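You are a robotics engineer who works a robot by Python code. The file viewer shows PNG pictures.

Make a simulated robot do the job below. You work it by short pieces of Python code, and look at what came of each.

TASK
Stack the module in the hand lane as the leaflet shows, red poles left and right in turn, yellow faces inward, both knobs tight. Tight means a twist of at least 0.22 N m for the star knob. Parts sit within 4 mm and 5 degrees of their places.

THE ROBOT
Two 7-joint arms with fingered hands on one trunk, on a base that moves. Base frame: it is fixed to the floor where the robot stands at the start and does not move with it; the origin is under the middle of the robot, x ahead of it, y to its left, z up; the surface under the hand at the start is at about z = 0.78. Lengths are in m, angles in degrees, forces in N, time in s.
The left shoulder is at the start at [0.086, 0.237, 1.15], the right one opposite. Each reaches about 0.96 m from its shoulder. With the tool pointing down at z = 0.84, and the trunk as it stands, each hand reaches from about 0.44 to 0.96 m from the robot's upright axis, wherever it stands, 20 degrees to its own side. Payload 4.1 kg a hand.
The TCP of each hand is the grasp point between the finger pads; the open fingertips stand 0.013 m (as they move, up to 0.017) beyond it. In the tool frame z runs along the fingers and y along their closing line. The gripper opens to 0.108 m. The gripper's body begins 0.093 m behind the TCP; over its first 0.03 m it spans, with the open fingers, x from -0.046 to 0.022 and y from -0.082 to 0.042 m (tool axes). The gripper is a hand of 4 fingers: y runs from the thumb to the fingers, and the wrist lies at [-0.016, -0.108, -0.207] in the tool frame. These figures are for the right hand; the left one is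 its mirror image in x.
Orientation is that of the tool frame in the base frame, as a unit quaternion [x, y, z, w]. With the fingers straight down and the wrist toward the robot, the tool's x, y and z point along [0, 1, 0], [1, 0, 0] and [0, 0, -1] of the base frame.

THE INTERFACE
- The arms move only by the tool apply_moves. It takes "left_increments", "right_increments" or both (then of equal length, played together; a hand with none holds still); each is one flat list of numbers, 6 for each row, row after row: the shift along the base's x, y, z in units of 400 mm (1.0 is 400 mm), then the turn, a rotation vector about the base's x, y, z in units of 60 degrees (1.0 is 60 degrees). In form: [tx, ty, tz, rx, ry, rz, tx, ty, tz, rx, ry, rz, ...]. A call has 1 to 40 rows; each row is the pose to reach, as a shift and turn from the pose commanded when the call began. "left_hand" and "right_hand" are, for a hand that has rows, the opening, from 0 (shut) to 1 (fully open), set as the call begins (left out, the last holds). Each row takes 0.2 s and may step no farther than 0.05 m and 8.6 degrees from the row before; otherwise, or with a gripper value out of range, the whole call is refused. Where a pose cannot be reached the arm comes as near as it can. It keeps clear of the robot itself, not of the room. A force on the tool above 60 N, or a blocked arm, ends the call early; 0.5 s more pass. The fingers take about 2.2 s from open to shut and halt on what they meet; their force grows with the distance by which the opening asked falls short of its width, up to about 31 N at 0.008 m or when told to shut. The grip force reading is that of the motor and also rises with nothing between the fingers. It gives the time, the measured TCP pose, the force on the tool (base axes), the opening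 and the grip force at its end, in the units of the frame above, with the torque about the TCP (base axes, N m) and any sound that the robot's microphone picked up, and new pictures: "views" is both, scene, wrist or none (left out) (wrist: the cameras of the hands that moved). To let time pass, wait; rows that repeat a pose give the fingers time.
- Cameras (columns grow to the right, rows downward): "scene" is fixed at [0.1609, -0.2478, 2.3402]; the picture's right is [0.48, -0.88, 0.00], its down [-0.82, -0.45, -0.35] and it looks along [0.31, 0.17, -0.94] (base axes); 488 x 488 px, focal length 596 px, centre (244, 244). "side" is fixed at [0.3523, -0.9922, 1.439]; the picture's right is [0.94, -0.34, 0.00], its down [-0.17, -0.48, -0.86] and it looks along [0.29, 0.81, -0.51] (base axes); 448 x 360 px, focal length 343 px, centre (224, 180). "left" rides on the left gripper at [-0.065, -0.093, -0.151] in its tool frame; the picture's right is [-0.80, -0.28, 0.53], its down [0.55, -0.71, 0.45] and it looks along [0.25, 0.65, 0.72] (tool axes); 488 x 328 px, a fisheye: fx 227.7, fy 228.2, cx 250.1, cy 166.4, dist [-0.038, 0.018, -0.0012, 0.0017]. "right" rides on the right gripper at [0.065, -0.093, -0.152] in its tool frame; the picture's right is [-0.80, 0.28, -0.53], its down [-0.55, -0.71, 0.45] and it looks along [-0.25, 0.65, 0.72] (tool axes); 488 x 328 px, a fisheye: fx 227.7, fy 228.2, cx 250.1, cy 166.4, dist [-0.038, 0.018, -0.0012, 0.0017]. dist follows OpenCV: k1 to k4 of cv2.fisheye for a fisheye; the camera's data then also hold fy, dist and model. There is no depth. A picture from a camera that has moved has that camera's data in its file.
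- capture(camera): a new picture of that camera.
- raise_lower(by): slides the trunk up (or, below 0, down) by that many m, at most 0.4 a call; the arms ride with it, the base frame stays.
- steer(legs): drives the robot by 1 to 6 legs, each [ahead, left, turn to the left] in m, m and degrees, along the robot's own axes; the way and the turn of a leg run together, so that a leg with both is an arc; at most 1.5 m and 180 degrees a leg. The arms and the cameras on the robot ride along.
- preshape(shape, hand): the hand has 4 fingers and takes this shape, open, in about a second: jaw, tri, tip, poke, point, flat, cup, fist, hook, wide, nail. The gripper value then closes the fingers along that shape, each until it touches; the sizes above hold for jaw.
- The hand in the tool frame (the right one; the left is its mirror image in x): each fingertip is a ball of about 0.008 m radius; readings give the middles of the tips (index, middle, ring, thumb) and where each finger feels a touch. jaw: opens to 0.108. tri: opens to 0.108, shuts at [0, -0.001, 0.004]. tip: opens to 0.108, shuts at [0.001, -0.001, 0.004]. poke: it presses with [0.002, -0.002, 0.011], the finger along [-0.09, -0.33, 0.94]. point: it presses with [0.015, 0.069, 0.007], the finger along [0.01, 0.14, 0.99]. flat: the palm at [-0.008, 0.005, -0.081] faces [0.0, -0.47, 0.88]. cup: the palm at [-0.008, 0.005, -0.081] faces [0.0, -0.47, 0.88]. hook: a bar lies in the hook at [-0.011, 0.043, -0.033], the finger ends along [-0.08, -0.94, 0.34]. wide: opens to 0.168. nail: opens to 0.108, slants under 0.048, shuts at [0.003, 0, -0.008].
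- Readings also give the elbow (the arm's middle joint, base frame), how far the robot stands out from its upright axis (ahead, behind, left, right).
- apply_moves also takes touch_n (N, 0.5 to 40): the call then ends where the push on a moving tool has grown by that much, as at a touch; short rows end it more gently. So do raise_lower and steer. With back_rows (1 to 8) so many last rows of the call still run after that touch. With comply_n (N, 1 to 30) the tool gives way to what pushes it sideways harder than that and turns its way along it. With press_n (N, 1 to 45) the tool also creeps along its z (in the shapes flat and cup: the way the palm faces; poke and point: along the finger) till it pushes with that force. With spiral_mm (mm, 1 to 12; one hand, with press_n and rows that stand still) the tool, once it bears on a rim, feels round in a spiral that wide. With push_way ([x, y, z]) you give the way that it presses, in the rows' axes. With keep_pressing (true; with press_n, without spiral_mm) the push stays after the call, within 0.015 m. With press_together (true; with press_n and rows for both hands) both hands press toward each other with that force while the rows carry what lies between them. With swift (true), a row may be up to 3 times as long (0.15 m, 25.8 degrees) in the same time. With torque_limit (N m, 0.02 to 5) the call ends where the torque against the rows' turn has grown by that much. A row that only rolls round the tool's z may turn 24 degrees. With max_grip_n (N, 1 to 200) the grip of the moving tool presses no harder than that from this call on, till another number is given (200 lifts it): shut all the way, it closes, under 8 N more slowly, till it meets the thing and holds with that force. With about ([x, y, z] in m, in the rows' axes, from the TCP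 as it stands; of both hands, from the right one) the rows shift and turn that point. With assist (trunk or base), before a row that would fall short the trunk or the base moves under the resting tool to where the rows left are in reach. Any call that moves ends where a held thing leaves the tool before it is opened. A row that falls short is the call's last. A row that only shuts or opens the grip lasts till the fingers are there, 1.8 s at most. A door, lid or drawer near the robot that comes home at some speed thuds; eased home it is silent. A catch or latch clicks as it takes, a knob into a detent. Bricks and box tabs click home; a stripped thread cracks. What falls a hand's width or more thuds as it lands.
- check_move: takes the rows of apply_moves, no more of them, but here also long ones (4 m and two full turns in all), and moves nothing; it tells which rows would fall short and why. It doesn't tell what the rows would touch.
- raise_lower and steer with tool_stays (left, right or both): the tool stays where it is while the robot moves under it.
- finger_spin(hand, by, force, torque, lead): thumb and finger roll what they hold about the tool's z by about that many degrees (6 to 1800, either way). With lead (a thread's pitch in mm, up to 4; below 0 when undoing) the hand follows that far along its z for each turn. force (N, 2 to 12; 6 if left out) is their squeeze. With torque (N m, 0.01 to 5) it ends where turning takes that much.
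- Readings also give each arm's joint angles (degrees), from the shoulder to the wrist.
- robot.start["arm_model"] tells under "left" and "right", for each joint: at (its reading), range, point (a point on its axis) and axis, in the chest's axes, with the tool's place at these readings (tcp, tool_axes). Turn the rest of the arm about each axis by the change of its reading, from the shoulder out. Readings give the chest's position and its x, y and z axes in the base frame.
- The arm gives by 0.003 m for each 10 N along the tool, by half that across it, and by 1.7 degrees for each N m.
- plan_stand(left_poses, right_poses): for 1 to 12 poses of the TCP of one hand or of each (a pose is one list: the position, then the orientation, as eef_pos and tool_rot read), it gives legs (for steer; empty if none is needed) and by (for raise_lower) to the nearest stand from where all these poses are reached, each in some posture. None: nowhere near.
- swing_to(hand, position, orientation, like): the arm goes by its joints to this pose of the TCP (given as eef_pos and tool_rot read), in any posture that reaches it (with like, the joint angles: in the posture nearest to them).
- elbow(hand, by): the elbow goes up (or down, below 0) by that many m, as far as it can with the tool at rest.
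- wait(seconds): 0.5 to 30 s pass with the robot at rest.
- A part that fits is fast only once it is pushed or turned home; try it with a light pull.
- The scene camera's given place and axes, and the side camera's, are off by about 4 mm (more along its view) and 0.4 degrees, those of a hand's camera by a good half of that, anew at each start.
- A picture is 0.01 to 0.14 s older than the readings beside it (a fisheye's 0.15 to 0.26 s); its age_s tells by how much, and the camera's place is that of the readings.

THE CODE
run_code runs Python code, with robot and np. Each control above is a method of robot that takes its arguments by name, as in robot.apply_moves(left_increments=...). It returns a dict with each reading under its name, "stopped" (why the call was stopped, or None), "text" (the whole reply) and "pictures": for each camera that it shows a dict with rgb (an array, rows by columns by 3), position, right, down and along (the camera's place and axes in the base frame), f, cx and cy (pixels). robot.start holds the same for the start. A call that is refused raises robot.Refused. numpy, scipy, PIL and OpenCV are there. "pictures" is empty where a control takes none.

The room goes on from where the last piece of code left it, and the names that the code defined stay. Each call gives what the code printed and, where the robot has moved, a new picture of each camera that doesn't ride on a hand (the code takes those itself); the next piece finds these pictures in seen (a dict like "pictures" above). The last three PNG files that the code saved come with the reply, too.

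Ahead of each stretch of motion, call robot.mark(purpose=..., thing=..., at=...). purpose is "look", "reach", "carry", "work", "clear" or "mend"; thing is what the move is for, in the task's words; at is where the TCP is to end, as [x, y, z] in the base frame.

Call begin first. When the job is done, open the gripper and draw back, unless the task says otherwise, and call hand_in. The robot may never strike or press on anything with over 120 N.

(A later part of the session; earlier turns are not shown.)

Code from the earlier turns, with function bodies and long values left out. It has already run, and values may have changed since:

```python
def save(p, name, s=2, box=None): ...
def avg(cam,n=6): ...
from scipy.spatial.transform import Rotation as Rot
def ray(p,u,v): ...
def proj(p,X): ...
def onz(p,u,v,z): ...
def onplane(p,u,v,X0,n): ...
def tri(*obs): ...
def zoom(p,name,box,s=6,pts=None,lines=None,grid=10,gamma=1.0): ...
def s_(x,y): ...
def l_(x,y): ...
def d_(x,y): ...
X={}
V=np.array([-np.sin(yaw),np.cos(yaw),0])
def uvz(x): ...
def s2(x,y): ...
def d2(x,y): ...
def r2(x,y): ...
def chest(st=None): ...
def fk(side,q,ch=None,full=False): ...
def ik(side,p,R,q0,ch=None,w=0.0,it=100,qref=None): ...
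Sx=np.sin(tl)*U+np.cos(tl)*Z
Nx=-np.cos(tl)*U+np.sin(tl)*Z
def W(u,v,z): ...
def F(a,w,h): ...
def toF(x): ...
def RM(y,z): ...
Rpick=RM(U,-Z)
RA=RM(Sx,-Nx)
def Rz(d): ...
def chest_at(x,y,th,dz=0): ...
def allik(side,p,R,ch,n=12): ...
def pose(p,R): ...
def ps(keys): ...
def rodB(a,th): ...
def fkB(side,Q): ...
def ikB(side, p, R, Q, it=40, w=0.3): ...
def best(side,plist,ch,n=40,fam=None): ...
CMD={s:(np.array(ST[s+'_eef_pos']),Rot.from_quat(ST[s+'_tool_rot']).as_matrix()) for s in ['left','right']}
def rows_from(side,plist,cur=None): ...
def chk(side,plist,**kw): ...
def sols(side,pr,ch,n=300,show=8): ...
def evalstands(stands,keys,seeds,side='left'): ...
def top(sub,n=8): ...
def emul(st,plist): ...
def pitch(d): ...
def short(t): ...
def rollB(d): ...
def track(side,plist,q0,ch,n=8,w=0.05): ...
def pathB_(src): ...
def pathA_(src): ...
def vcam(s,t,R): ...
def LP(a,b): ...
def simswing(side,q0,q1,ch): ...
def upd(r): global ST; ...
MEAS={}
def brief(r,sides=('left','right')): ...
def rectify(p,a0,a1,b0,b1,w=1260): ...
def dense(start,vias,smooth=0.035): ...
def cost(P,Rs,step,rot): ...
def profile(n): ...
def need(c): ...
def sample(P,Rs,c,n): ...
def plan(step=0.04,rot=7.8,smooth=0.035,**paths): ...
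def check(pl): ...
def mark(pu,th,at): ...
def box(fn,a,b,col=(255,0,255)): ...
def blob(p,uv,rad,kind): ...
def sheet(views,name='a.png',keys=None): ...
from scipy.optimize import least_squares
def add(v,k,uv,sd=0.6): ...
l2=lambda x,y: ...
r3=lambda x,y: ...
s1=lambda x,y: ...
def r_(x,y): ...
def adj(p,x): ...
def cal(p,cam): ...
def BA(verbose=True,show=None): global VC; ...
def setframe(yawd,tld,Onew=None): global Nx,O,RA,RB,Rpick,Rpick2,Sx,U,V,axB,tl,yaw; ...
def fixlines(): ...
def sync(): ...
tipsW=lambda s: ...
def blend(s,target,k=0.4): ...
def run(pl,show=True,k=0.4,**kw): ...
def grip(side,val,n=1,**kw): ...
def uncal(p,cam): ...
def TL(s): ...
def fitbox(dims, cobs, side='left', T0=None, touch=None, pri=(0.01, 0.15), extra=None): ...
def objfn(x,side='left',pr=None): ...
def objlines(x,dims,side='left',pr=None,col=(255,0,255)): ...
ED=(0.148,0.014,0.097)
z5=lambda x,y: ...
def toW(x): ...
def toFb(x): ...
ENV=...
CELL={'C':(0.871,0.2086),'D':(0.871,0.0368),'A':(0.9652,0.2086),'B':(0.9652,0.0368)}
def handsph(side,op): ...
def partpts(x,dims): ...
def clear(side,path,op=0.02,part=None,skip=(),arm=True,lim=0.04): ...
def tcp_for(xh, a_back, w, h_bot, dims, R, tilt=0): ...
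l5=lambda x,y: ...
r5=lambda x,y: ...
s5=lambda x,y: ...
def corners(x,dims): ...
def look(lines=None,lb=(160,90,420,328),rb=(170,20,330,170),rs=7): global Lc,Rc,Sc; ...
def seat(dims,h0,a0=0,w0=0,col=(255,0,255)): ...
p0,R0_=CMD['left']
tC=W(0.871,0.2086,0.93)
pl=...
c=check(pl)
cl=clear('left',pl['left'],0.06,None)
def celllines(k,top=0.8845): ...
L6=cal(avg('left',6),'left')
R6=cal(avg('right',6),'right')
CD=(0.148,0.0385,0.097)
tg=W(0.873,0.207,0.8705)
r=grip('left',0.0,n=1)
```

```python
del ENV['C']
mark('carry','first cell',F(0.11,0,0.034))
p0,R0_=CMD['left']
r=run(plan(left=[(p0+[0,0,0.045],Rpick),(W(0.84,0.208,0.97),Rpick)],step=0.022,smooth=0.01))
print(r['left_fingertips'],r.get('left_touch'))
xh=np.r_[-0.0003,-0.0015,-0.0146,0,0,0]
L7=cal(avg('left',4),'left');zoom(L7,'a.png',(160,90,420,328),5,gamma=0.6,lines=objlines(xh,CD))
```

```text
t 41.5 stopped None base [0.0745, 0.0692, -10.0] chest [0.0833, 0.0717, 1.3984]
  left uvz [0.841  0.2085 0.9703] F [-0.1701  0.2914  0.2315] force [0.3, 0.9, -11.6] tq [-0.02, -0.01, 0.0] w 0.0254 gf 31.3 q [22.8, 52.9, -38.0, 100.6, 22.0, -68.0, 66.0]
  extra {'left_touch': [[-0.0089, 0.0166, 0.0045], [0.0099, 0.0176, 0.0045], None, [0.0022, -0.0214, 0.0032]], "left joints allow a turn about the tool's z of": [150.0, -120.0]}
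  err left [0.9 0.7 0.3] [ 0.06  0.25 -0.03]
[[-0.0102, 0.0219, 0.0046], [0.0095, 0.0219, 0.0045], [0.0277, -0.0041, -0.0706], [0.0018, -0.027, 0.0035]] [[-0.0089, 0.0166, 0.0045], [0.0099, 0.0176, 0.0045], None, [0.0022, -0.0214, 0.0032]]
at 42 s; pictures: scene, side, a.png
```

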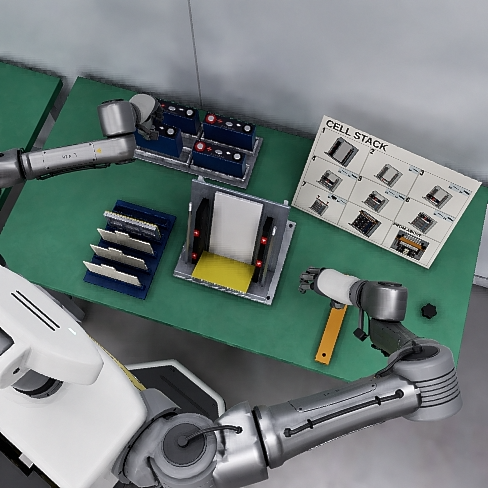

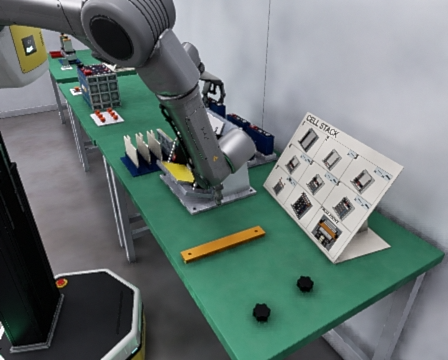

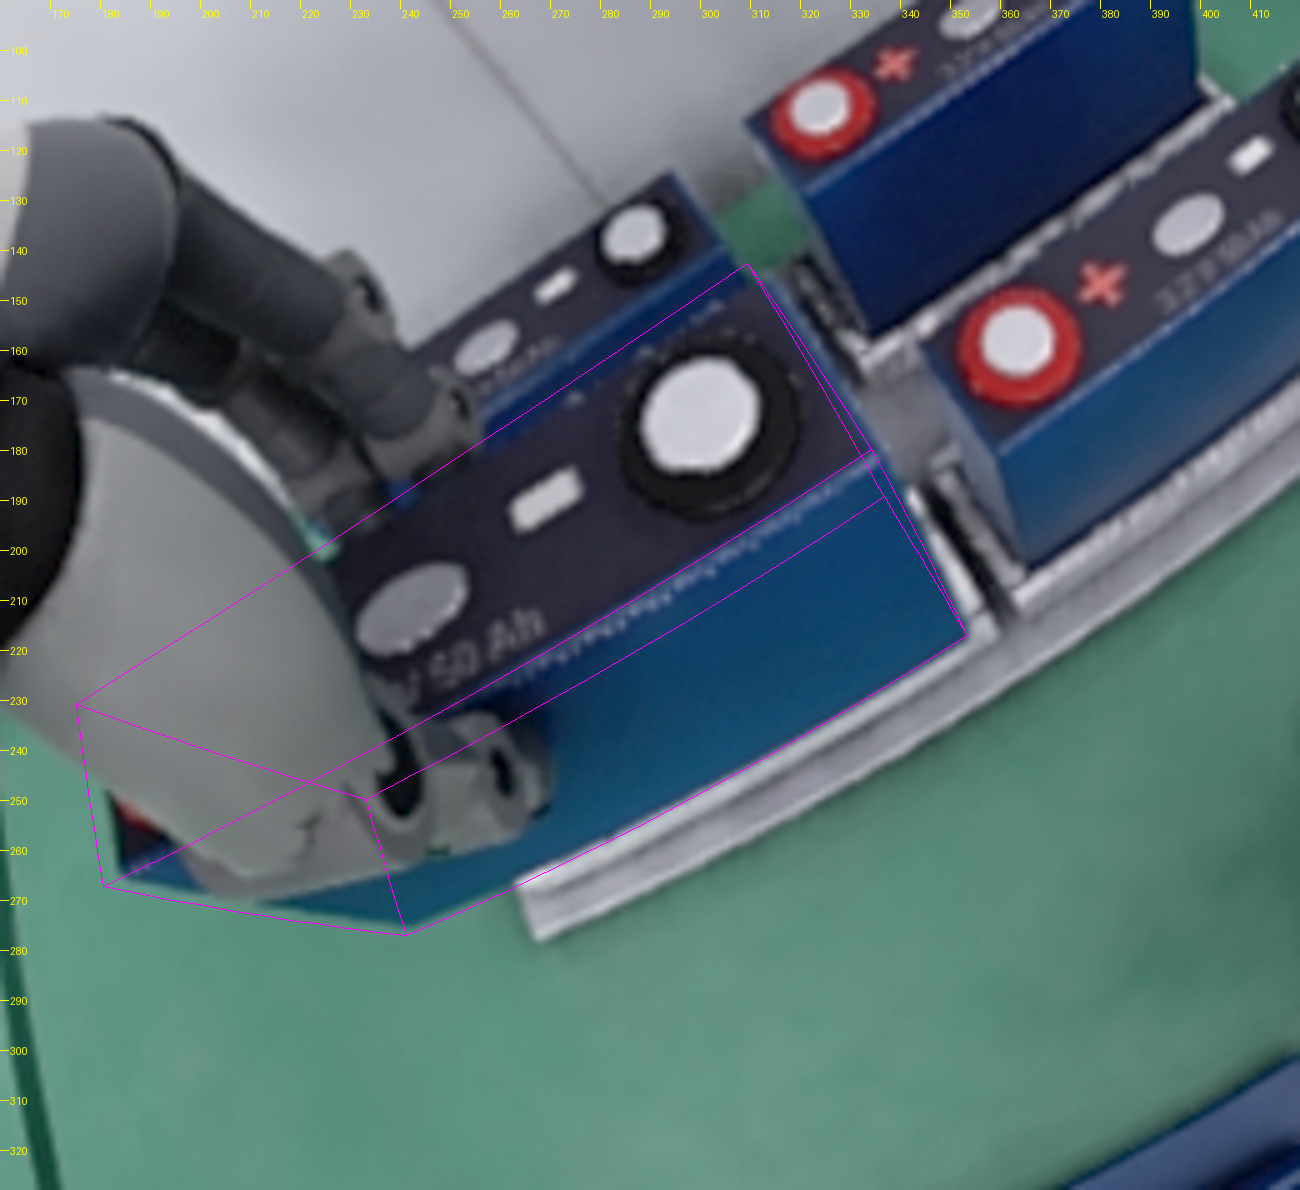

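```python
co=[(L7,(-1,1,0),*l5(750,275)),(L7,(-1,-1,0),*l5(878,462)),(L7,(1,-1,0),*l5(123,875)),(L7,(-1,-1,1),*l5(965,632)),(L7,(1,-1,1),*l5(410,930))]
xh=fitbox(CD,co,T0=xh,pri=(0.002,0.03))
xd=xh.copy();xd[3]+=np.radians(5);xd[1]-=0.0005
end=tcp_for(xd,0.062,0,0.014+0.018,CD,RA)
pl=plan(left=[(W(0.72,0.208,1.01),pitch(3)@Rpick),(W(0.54,0.2,1.03),pitch(28)@Rpick),(F(0.195,0.16,0.125),pitch(-10)@RA),(F(0.18,0.02,0.095),RA),end],smooth=0.022,step=0.032,rot=6)
c=check(pl);cl=clear('left',pl['left'],0.04,(xd,CD));print(len(pl['left']),c,cl)
assert c.startswith('every') and cl['part-rodL'][0]>12
r=run(pl);print(r['left_fingertips'],r.get('left_touch'))
def look(lines=None,lb=(160,90,420,328),rb=(150,0,300,150),sb=(170,220,280,330),pts=None):
    global Lc,Rc,Sc,lz,rz,sz
    Lc=cal(avg('left',5),'left');Rc=cal(avg('right',5),'right');Sc=cal(avg('scene',3),'scene')
    zoom(Lc,'a.png',lb,5,gamma=0.6,lines=lines,pts=pts);zoom(Rc,'b.png',rb,7,gamma=0.6,lines=lines,pts=pts);zoom(Sc,'c.png',sb,8,gamma=0.7,lines=lines,pts=pts)
    lz=lambda x,y:(lb[0]+x/5,lb[1]+y/5);rz=lambda x,y:(rb[0]+x/7,rb[1]+y/7);sz=lambda x,y:(sb[0]+x/8,sb[1]+y/8)
def objpts(x,dims,side='left'):
    f=objfn(x,side);return np.array([f(a*dims[0]/2,b*dims[1]/2,c*dims[2]) for a in(-1,1) for b in(-1,1) for c in(0,1)])
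look(pts=objpts(xd,CD))
```

```text
in hand mm [ -0.2   0.1 -10. ] deg [-0.61  0.09  0.46] sd [0.3 0.4 0.6] [0.31 0.28 0.24] res [ 1.9 -0.2 -1.4 -1.1 -1.3  2.  -0.3  1.2  0.8 -1.7]
22 every row is in reach {'part-floor': (np.float64(32.0), np.float64(1.0)), 'part-gL': (np.float64(18.2), np.float64(1.0)), 'part-gR': (np.float64(18.2), np.float64(1.0)), 'part-rodL': (np.float64(27.6), np.float64(0.98)), 'part-rodR': (np.float64(28.6), np.float64(1.0)), 'part-D': (np.float64(23.3), np.float64(0.0)), 'part-stack': (np.float64(18.0), np.float64(1.0)), 'q_end': [-5.0, 2.0, -61.0, 71.0, -111.0, -90.0, 115.0], 'minmargin': 5}
t 46.4 stopped None base [0.0745, 0.0692, -10.0] chest [0.0801, 0.0677, 1.3973]
  left uvz [ 0.4745 -0.0851  0.9418] F [ 0.151  -0.0022  0.0524] force [-0.1, 0.1, -10.9] tq [-0.02, 0.39, 0.0] w 0.0247 gf 31.9 q [-0.2, 4.0, -67.8, 70.5, -104.4, -95.3, 113.4]
  extra {'left_touch': [[-0.0091, 0.0154, 0.0045], [0.0081, 0.0167, 0.0031], None, [0.0018, -0.0239, 0.0044]], "left joints allow a turn about the tool's z of": [210.0, -30.0]}
  err left [-1.3 -2.7  0.8] [-0.05  0.29  0.35]
[[-0.0092, 0.0211, 0.0045], [0.008, 0.0195, 0.0037], [0.0277, -0.0041, -0.0706], [0.0023, -0.0282, 0.0028]] [[-0.0091, 0.0154, 0.0045], [0.0081, 0.0167, 0.0031], None, [0.0018, -0.0239, 0.0044]]
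at 46 s; pictures: scene, side, a.png, b.png, c.png
```

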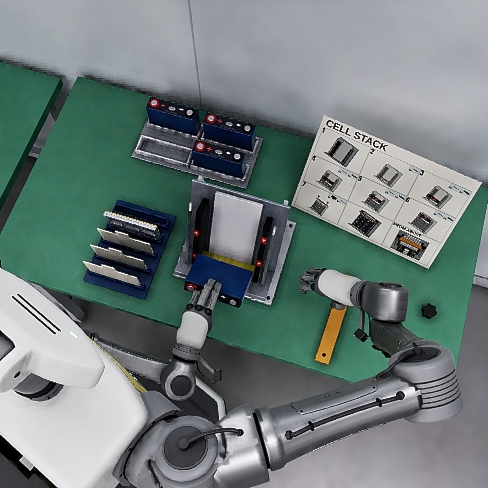

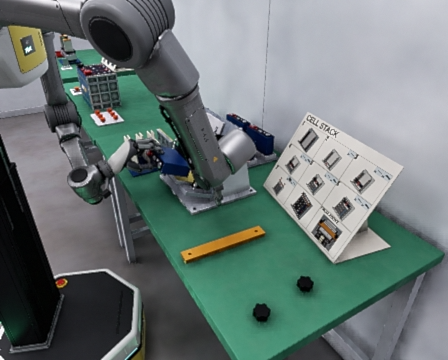

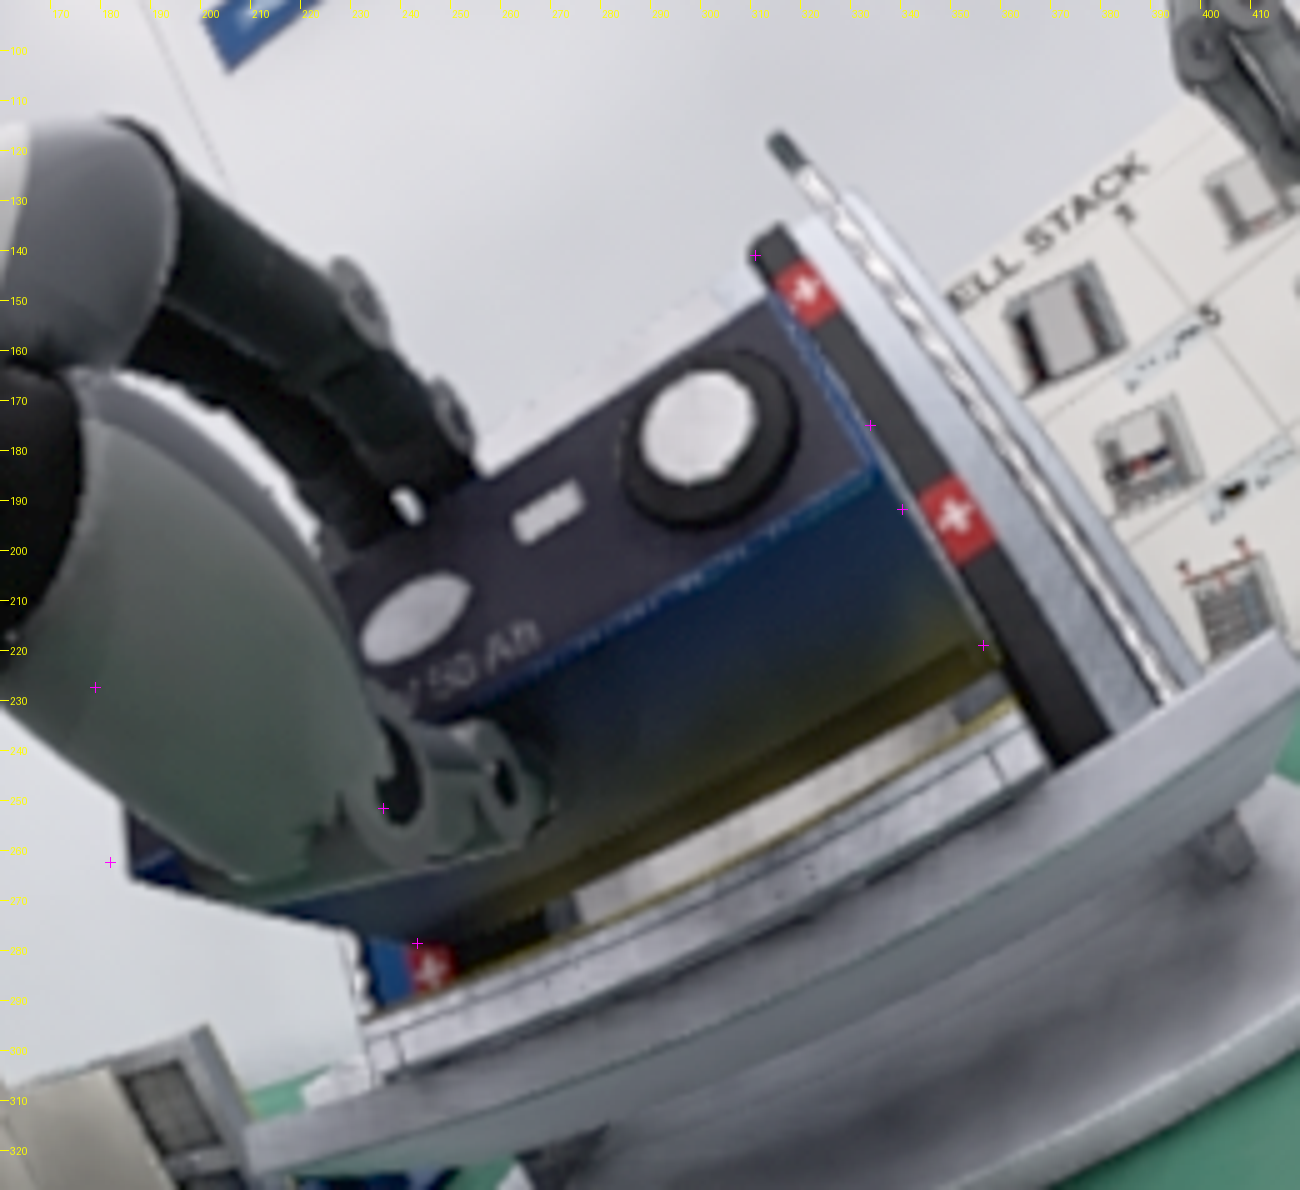

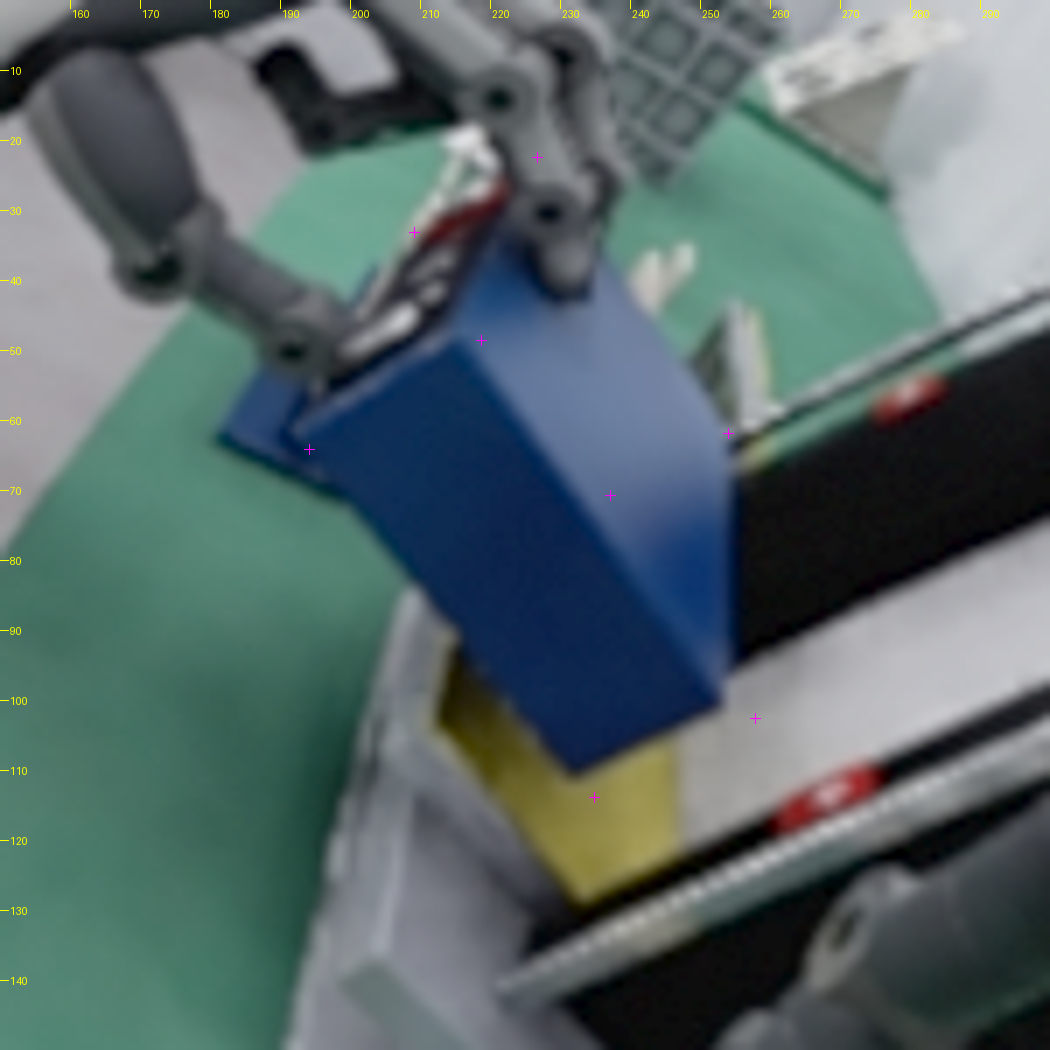

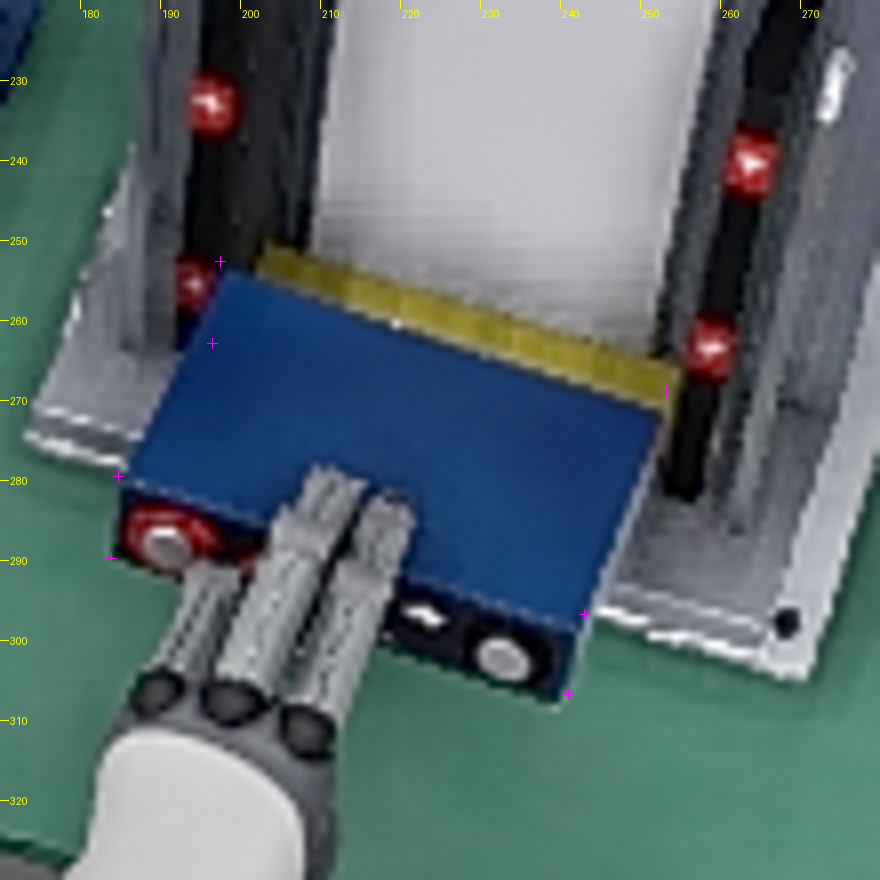

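```python
co=[(Lc,(-1,1,0),*lz(772,290)),(Lc,(-1,-1,0),*lz(882,470)),(Lc,(1,-1,0),*lz(130,880)),(Lc,(-1,-1,1),*lz(1000,665)),
(Rc,(-1,1,0),*rz(455,342)),(Rc,(-1,-1,0),*rz(293,437)),(Rc,(-1,1,1),*rz(724,705)),(Rc,(-1,-1,1),*rz(575,779)),(Rc,(1,1,1),*rz(733,445)),
(Sc,(1,1,1),*sz(226,268)),(Sc,(-1,1,1),*sz(662,411)),(Sc,(-1,1,0),*sz(577,628)),(Sc,(1,1,0),*sz(123,482)),(Sc,(-1,-1,0),*sz(559,708)),(Sc,(1,-1,0),*sz(114,560))]
def fitdims(dims,cobs,x0):
    pt,Rt=MEAS['left']
    def f(x): return np.concatenate([(proj(p,pt+Rt@(x[:3]+Rot.from_rotvec(x[3:6]).apply([s[0]*x[6]/2,s[1]*x[7]/2,s[2]*x[8]])))[0]-[u,v])/0.5 for p,s,u,v in cobs])
    s=least_squares(f,np.r_[x0,dims]);print((s.x[:3]*1000).round(1),np.degrees(s.x[3:6]).round(2),(s.x[6:]*1000).round(1),s.fun.round(1))
fitdims(CD,co,xd)
xh=fitbox(CD,co,T0=xd);corners(xh,CD)
zoom(Lc,'a.png',(160,90,420,328),5,gamma=0.6,lines=objlines(xh,CD)+seat(ED,0,col=(0,255,255))+fixlines())
```

```text
[ 0.4 -5.2 -8.8] [ 3.34 -1.42  1.8 ] [145.1  38.2  93.4] [-3.7 -2.4 -2.4 -0.6 -0.5 -0.1 -4.  -2.8 -1.5  3.2 -2.1  7.2 -0.1  3.1 -2.4  4.6 -2.8 -1.7  1.2  0.3  0.3  0.3 -0.2  0.2  0.6 -1.2 -0.1 -0.8  0.6 -1.1]
in hand mm [ 1.6 -5.2 -9.4] deg [ 3.18 -1.57  1.83] sd [0.2 0.3 0.3] [0.25 0.18 0.18] res [-3.8 -3.9 -1.9 -1.2 -4.8  1.8 -2.3 -1.8 -2.5  2.3 -3.3  6.8  2.2  6.1 -0.3  7.7 -0.9 -0.4  0.3 -2.1  1.3 -1.2 -0.2  0.8 -1.6 -1.6 -0.1 -0.1 -1.5 -1.4]
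(-1, -1, 0) [161.4 -74.2  25.6]
(1, -1, 0) [158.1  73.7  29. ]
(-1, -1, 1) [ 64.4 -76.4  27.1]
(1, -1, 1) [61.1 71.6 30.5]
at 46 s; pictures: a.png
```

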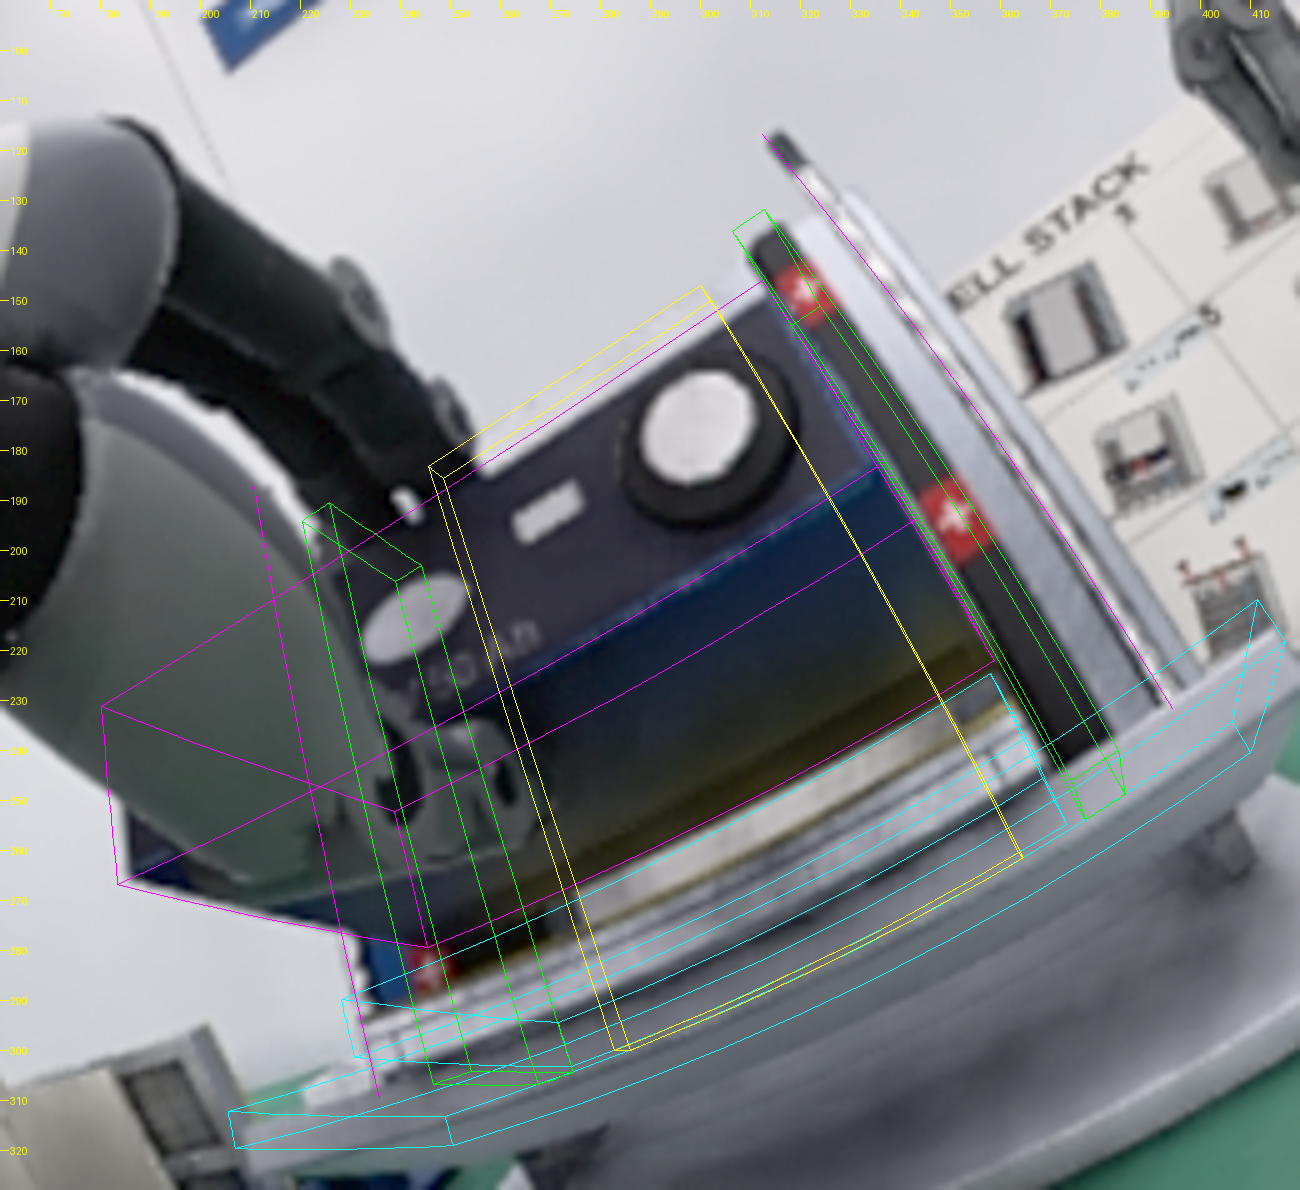

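```python
def pnp(p,pts,pri=(0.005,0.02),verbose=True):
    P=np.array([a for a,b in pts]);uv=np.array([b for a,b in pts])
    s=least_squares(lambda x:np.r_[((proj(adj(p,x),P)-uv)/0.5).ravel(),x[:3]/pri[0],x[3:]/pri[1]],np.zeros(6),x_scale=0.001)
    q=adj(p,s.x);M=np.stack([p['right'],p['down'],p['along']],1);B=np.stack([Nx,V,Sx])
    if verbose: print('cam shift (a,w,h) mm',(B@(q['position']-p['position'])*1000).round(1),'rot deg',np.degrees(B@M@s.x[3:]).round(2),'res',(s.fun[:-6]*0.5).round(1))
    return q
print(Lc['age_s'],Lc['position'],cal(robot.capture(camera='left')['pictures']['left'],'left')['position'],vcam('left',*MEAS['left'])['position'])
Lf=cal(robot.capture(camera='left')['pictures']['left'],'left')
print(np.abs(Lf['rgb'].astype(float)-Lc['rgb']).mean())
Lp=pnp(Lc,[(X['rodRtop'],lz(777,133)),(X['dotR4'],lz(807,290)),(X['dotR2'],lz(955,515)),(X['dotL1'],lz(431,968)),(X['floorFR'],lz(1275,627)),(X['floorFL'],lz(240,1135)),(X['gRin'],lz(748,250))])
co2=[(Lp if c[0] is Lc else c[0],)+c[1:] for c in co]
fitdims(CD,co2,xd)
xh=fitbox(CD,co2,T0=xd);corners(xh,CD)
zoom(Lp,'a.png',(160,90,420,328),5,gamma=0.6,lines=objlines(xh,CD)+seat(ED,0,col=(0,255,255))+fixlines())
zoom(Rc,'b.png',(150,0,400,200),5,gamma=0.6,lines=objlines(xh,CD)+seat(ED,0,col=(0,255,255))+fixlines(),pts=tipsW('left'))
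```

```text
0.251 [ 0.3244 -0.0949  0.9059] [ 0.3244 -0.0949  0.9059] [ 0.3249 -0.09    0.909 ]
12.749668882447022
cam shift (a,w,h) mm [0.5 0.2 5. ] rot deg [ 0.42 -0.    0.11] res [-0.3  0.6 -0.3 -0.1  0.3  0.3  0.   1.3  0.3 -0.1  0.1 -1.5 -0.2 -0.7]
[  0.5  -2.6 -10.6] [ 3.81 -1.57  1.68] [144.1  36.7  94.5] [-0.2 -0.4 -0.4 -0.1 -0.2  0.2 -0.6 -0.4 -0.7 -1.1 -0.1  1.6  0.6  1.2 -0.3  1.8 -2.3 -2.3  1.5  0.3 -0.1  0.1 -1.   0.2  0.5 -1.  -0.8 -1.2  0.5 -1.5]
in hand mm [  2.   -2.2 -10.7] deg [ 3.84 -1.84  1.83] sd [0.2 0.3 0.3] [0.24 0.17 0.18] res [-0.8 -3.6  1.1  0.2 -4.8  3.1  2.   1.  -0.  -2.3 -1.6  1.8  3.2  3.3  0.2  4.7  0.3 -2.   0.1 -2.6  1.1 -1.3 -0.7  0.2 -2.  -2.7 -0.7 -0.4 -2.1 -2.3]
(-1, -1, 0) [163.5 -73.7  28.6]
(1, -1, 0) [159.5  74.2  31.9]
(-1, -1, 1) [ 66.5 -76.3  29. ]
(1, -1, 1) [62.5 71.6 32.3]
at 46 s; pictures: a.png, b.png
```

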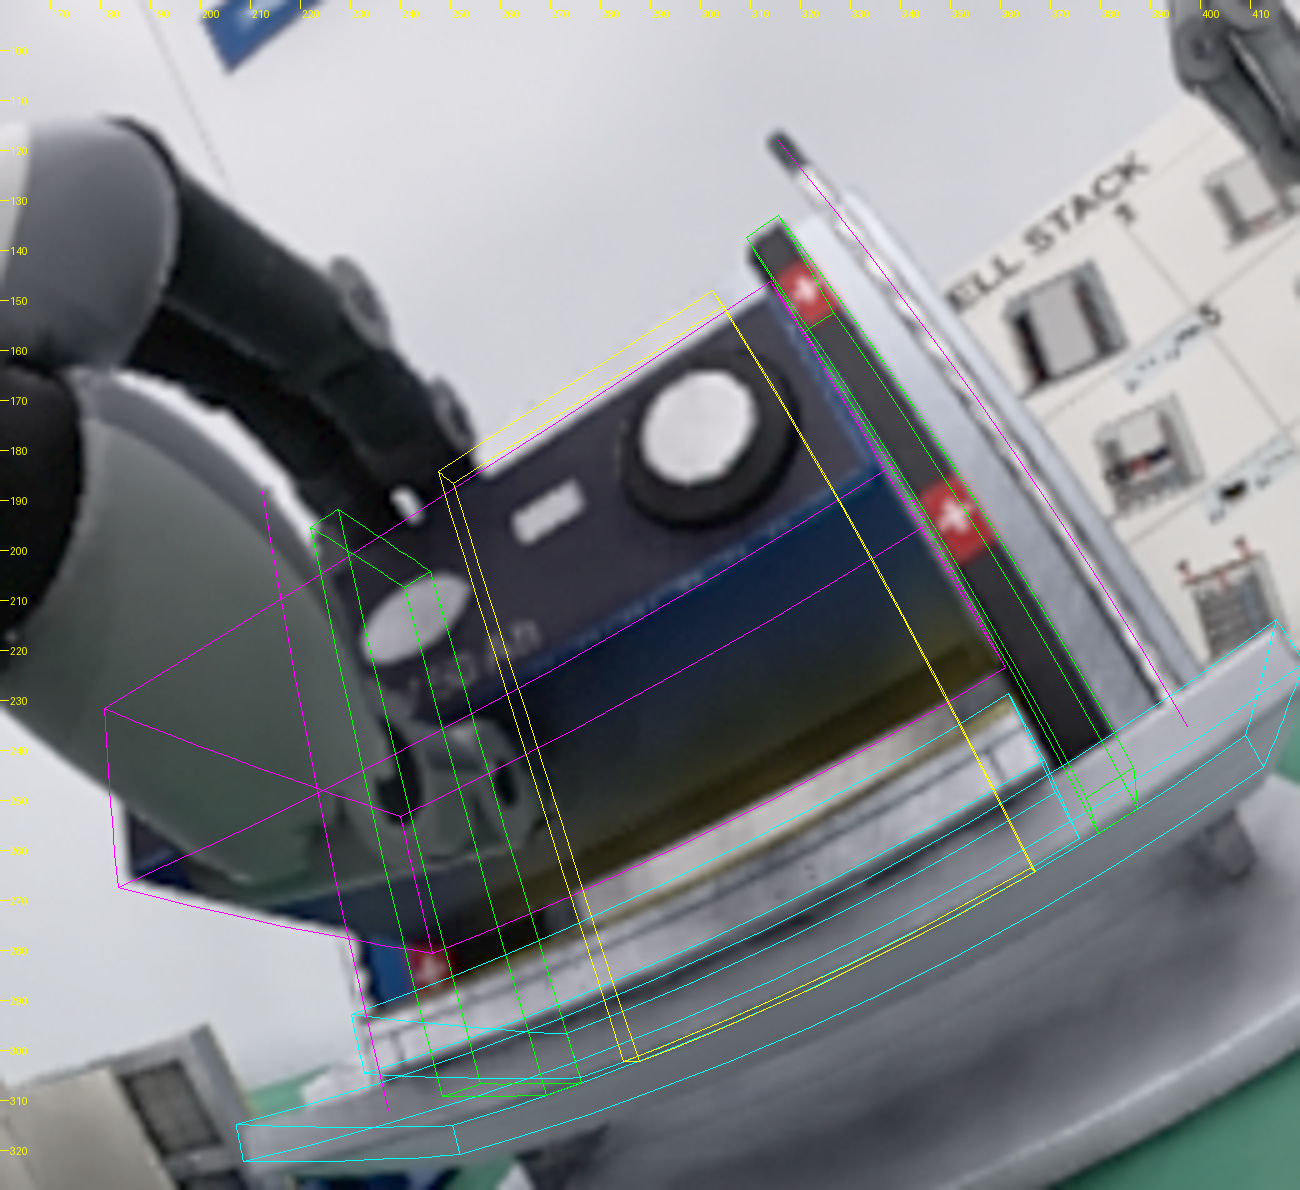

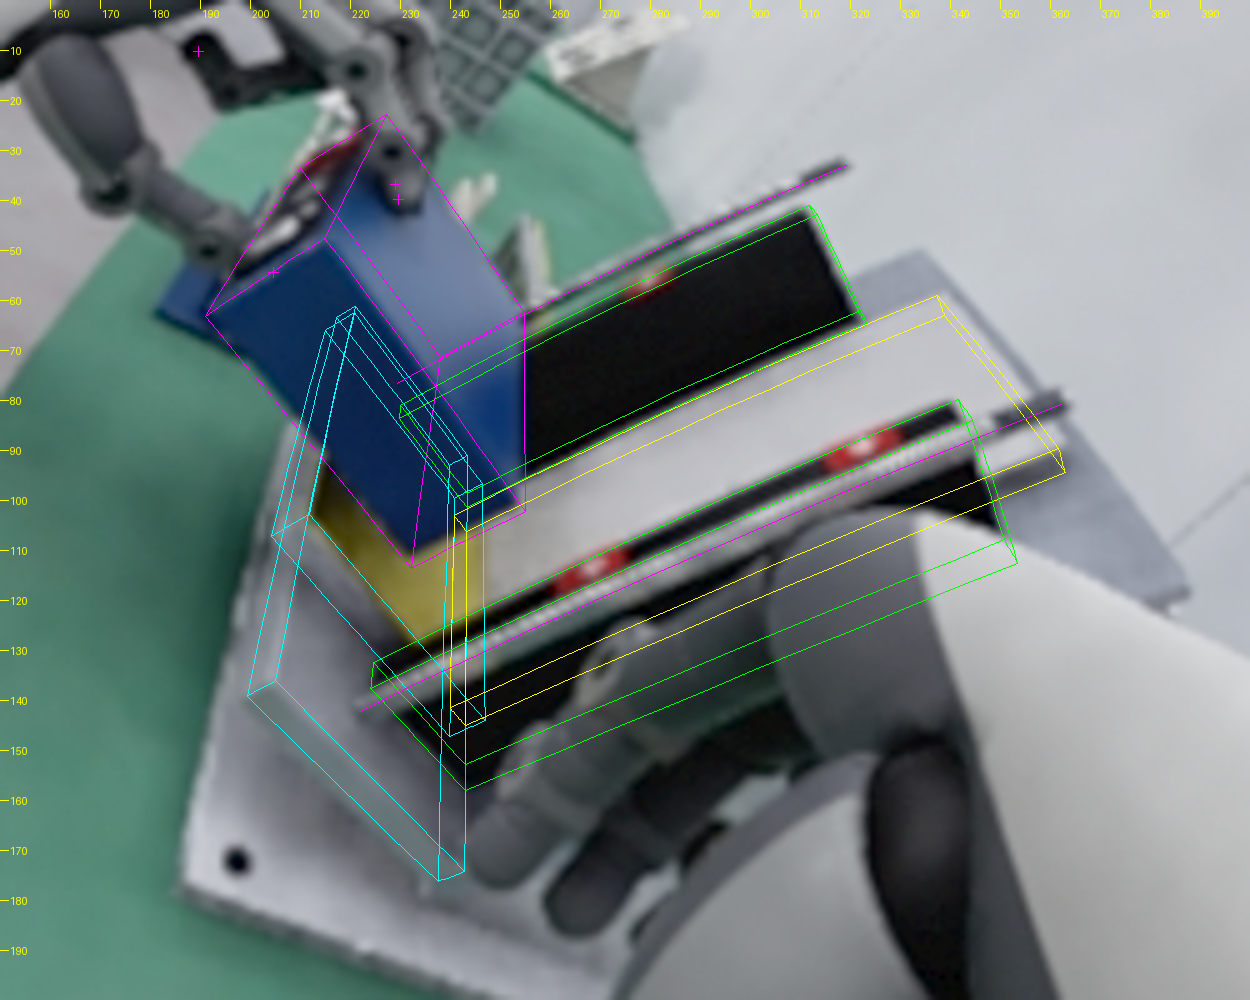

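```python
CD=(0.147,0.038,0.096)
xh=np.r_[0.0007,-0.0026,-0.0112,np.radians([3.8,-1.6,1.7])]
H=0.014
v1=tcp_for(xh,0.057,0,H+0.009,CD,RA);v2=tcp_for(xh,0.029,0,H+0.005,CD,RA);v3=tcp_for(xh,0.028,0,H-0.006,CD,RA)
pl=plan(left=[v1,v2,v3],step=0.007,rot=2.5,smooth=0.003)
c=check(pl);print(len(pl['left']),c)
assert c.startswith('every')
mark('carry','first cell',v3[0])
r=run(pl,touch_n=6);corners(xh,CD);print(r.get('left_touch'))
look(objlines(xh,CD))
```

```text
9 every row is in reach
t 49.2 stopped stopped in row 9 (left hand): the force on the tool changed by as much as was asked; the commanded pose now lies on the row's line, as far along as the tool got base [0.0745, 0.0691, -10.0] chest [0.0802, 0.0677, 1.3972]
  left uvz [ 0.5009 -0.0848  0.911 ] F [ 0.1141 -0.002   0.0355] force [0.3, 0.7, -9.1] tq [0.08, 0.18, -0.06] w 0.0251 gf 30.7 q [2.0, 2.0, -65.3, 62.1, -102.7, -95.9, 119.7]
  extra {'left_touch': [[-0.009, 0.0154, 0.0042], [0.0113, 0.016, 0.0045], None, [0.0015, -0.0228, 0.0032]], "left joints allow a turn about the tool's z of": [220.0, -20.0], 'stopped in row 9 (left hand)': "the force on the tool changed by as much as was asked; the commanded pose now lies on the row's line, as far along as the tool got"}
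  err left [ 1.4 -1.4  5.1] [-0.14 -0.31 -0.1 ]
(-1, -1, 0) [125.3 -75.2  13.3]
(1, -1, 0) [124.8  71.8  12.9]
(-1, -1, 1) [ 29.3 -75.5  13.7]
(1, -1, 1) [28.8 71.5 13.4]
[[-0.009, 0.0154, 0.0042], [0.0113, 0.016, 0.0045], None, [0.0015, -0.0228, 0.0032]]
at 49 s; pictures: scene, side, a.png, b.png, c.png
```

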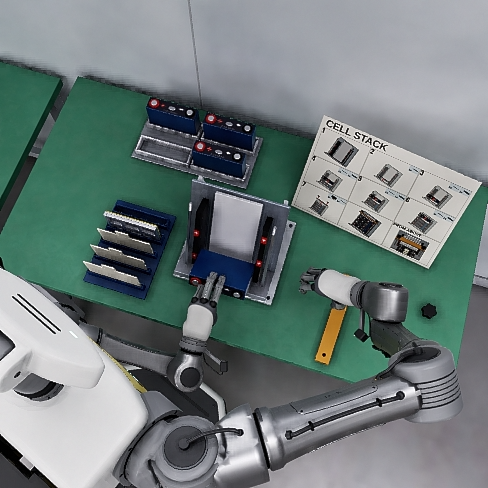

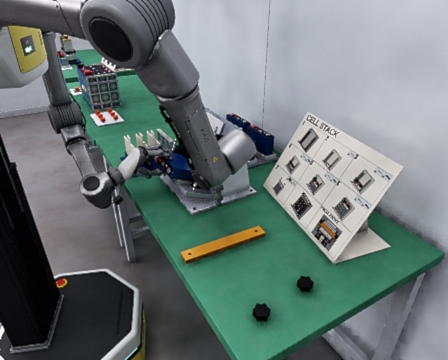

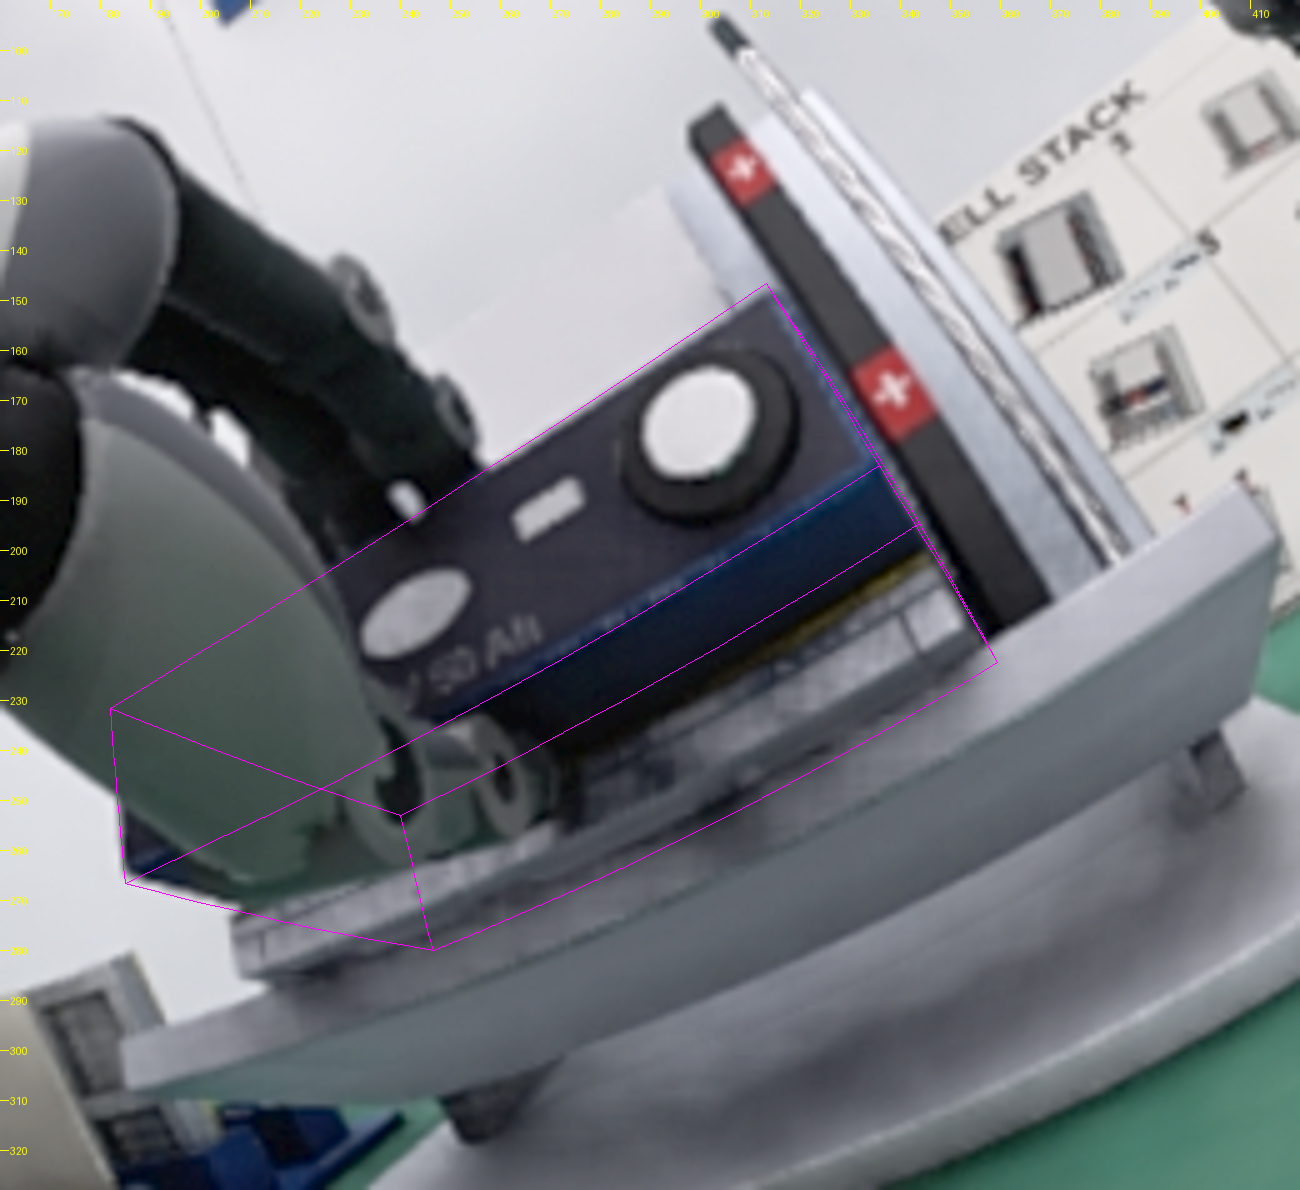

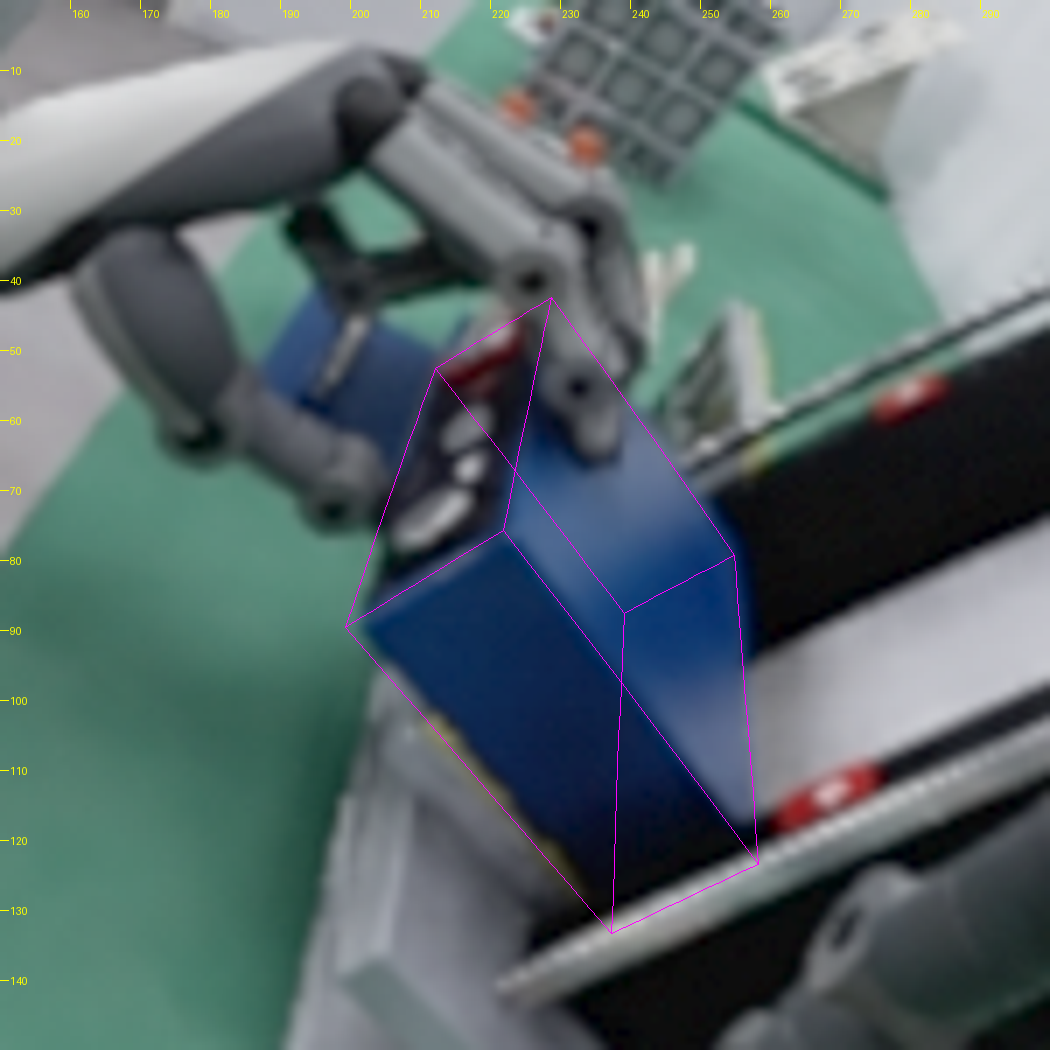

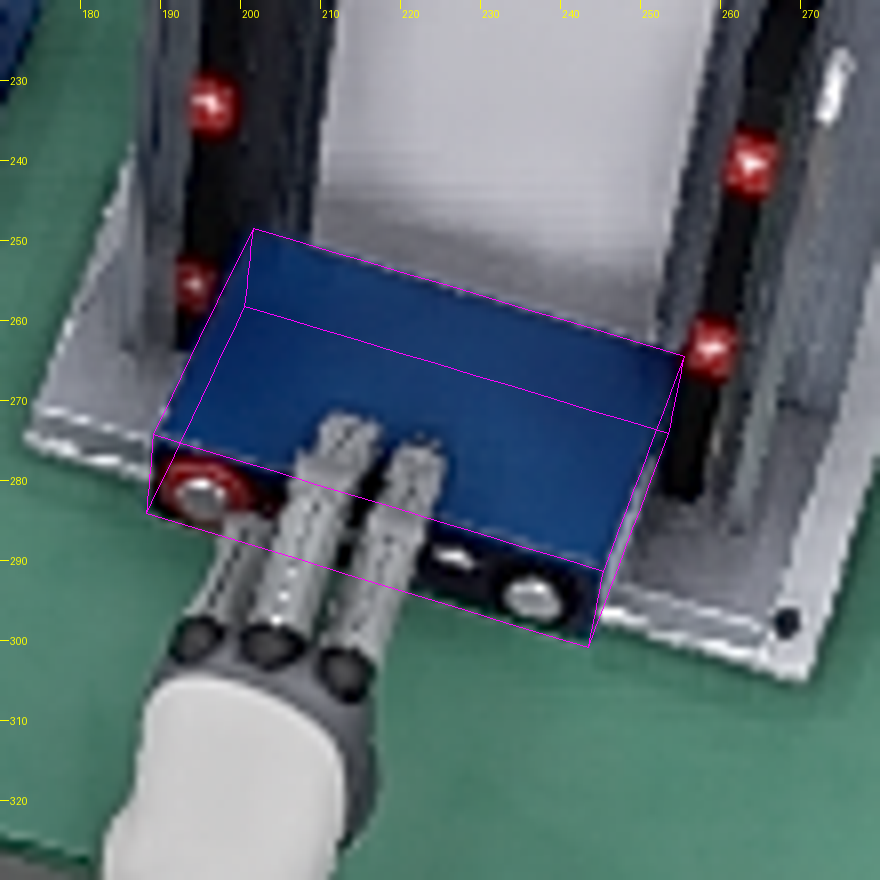

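```python
mark('clear','first cell',MEAS['left'][0])
r=grip('left',0.5,n=1);print(r['text'][-400:])
look(seat(CD,H)+seat(ED,0,col=(0,255,255)))
```

```text
t 51.7 stopped None base [0.0745, 0.0692, -10.0] chest [0.0787, 0.0677, 1.3976]
  left uvz [ 0.5011 -0.0823  0.911 ] F [0.114  0.0005 0.0356] force [-0.3, -0.1, -0.4] tq [0.01, 0.01, 0.03] w 0.0536 gf 0.1 q [2.1, 2.2, -65.2, 62.1, -102.6, -95.8, 119.8]
  extra {'left_mean force': [0.24, -0.04, -1.59], 'right_mean force': [0.01, -0.23, 0.05], "left joints allow a turn about the tool's z of": [220.0, -20.0]}
  tips [[-0.0099, 0.0348, 0.0044], [0.0098, 0.0343, 0.0049], [0.0274, -0.0078, -0.0603], [0.0028, -0.0348, 0.0028]]
4, -134.0, 85.7, 19.4, 34.0, 36.2]
right_elbow: [0.4021, -0.4407, 1.3847]
left joints allow a turn about the tool's z of: [220.0, -20.0]
trunk travel left (down, up): [-0.905, 0.035]
robot x, y, heading: [0.0745, 0.0692, -10.0]
stands out: [0.641, 0.289, 0.307, 0.531]
chest position: [0.0787, 0.0677, 1.3976]
chest axes: [[0.9852, -0.1715, -0.0031], [0.1715, 0.9852, 0.0013], [0.0028, -0.0018, 1.0]]
at 52 s; pictures: scene, side, a.png, b.png, c.png
```

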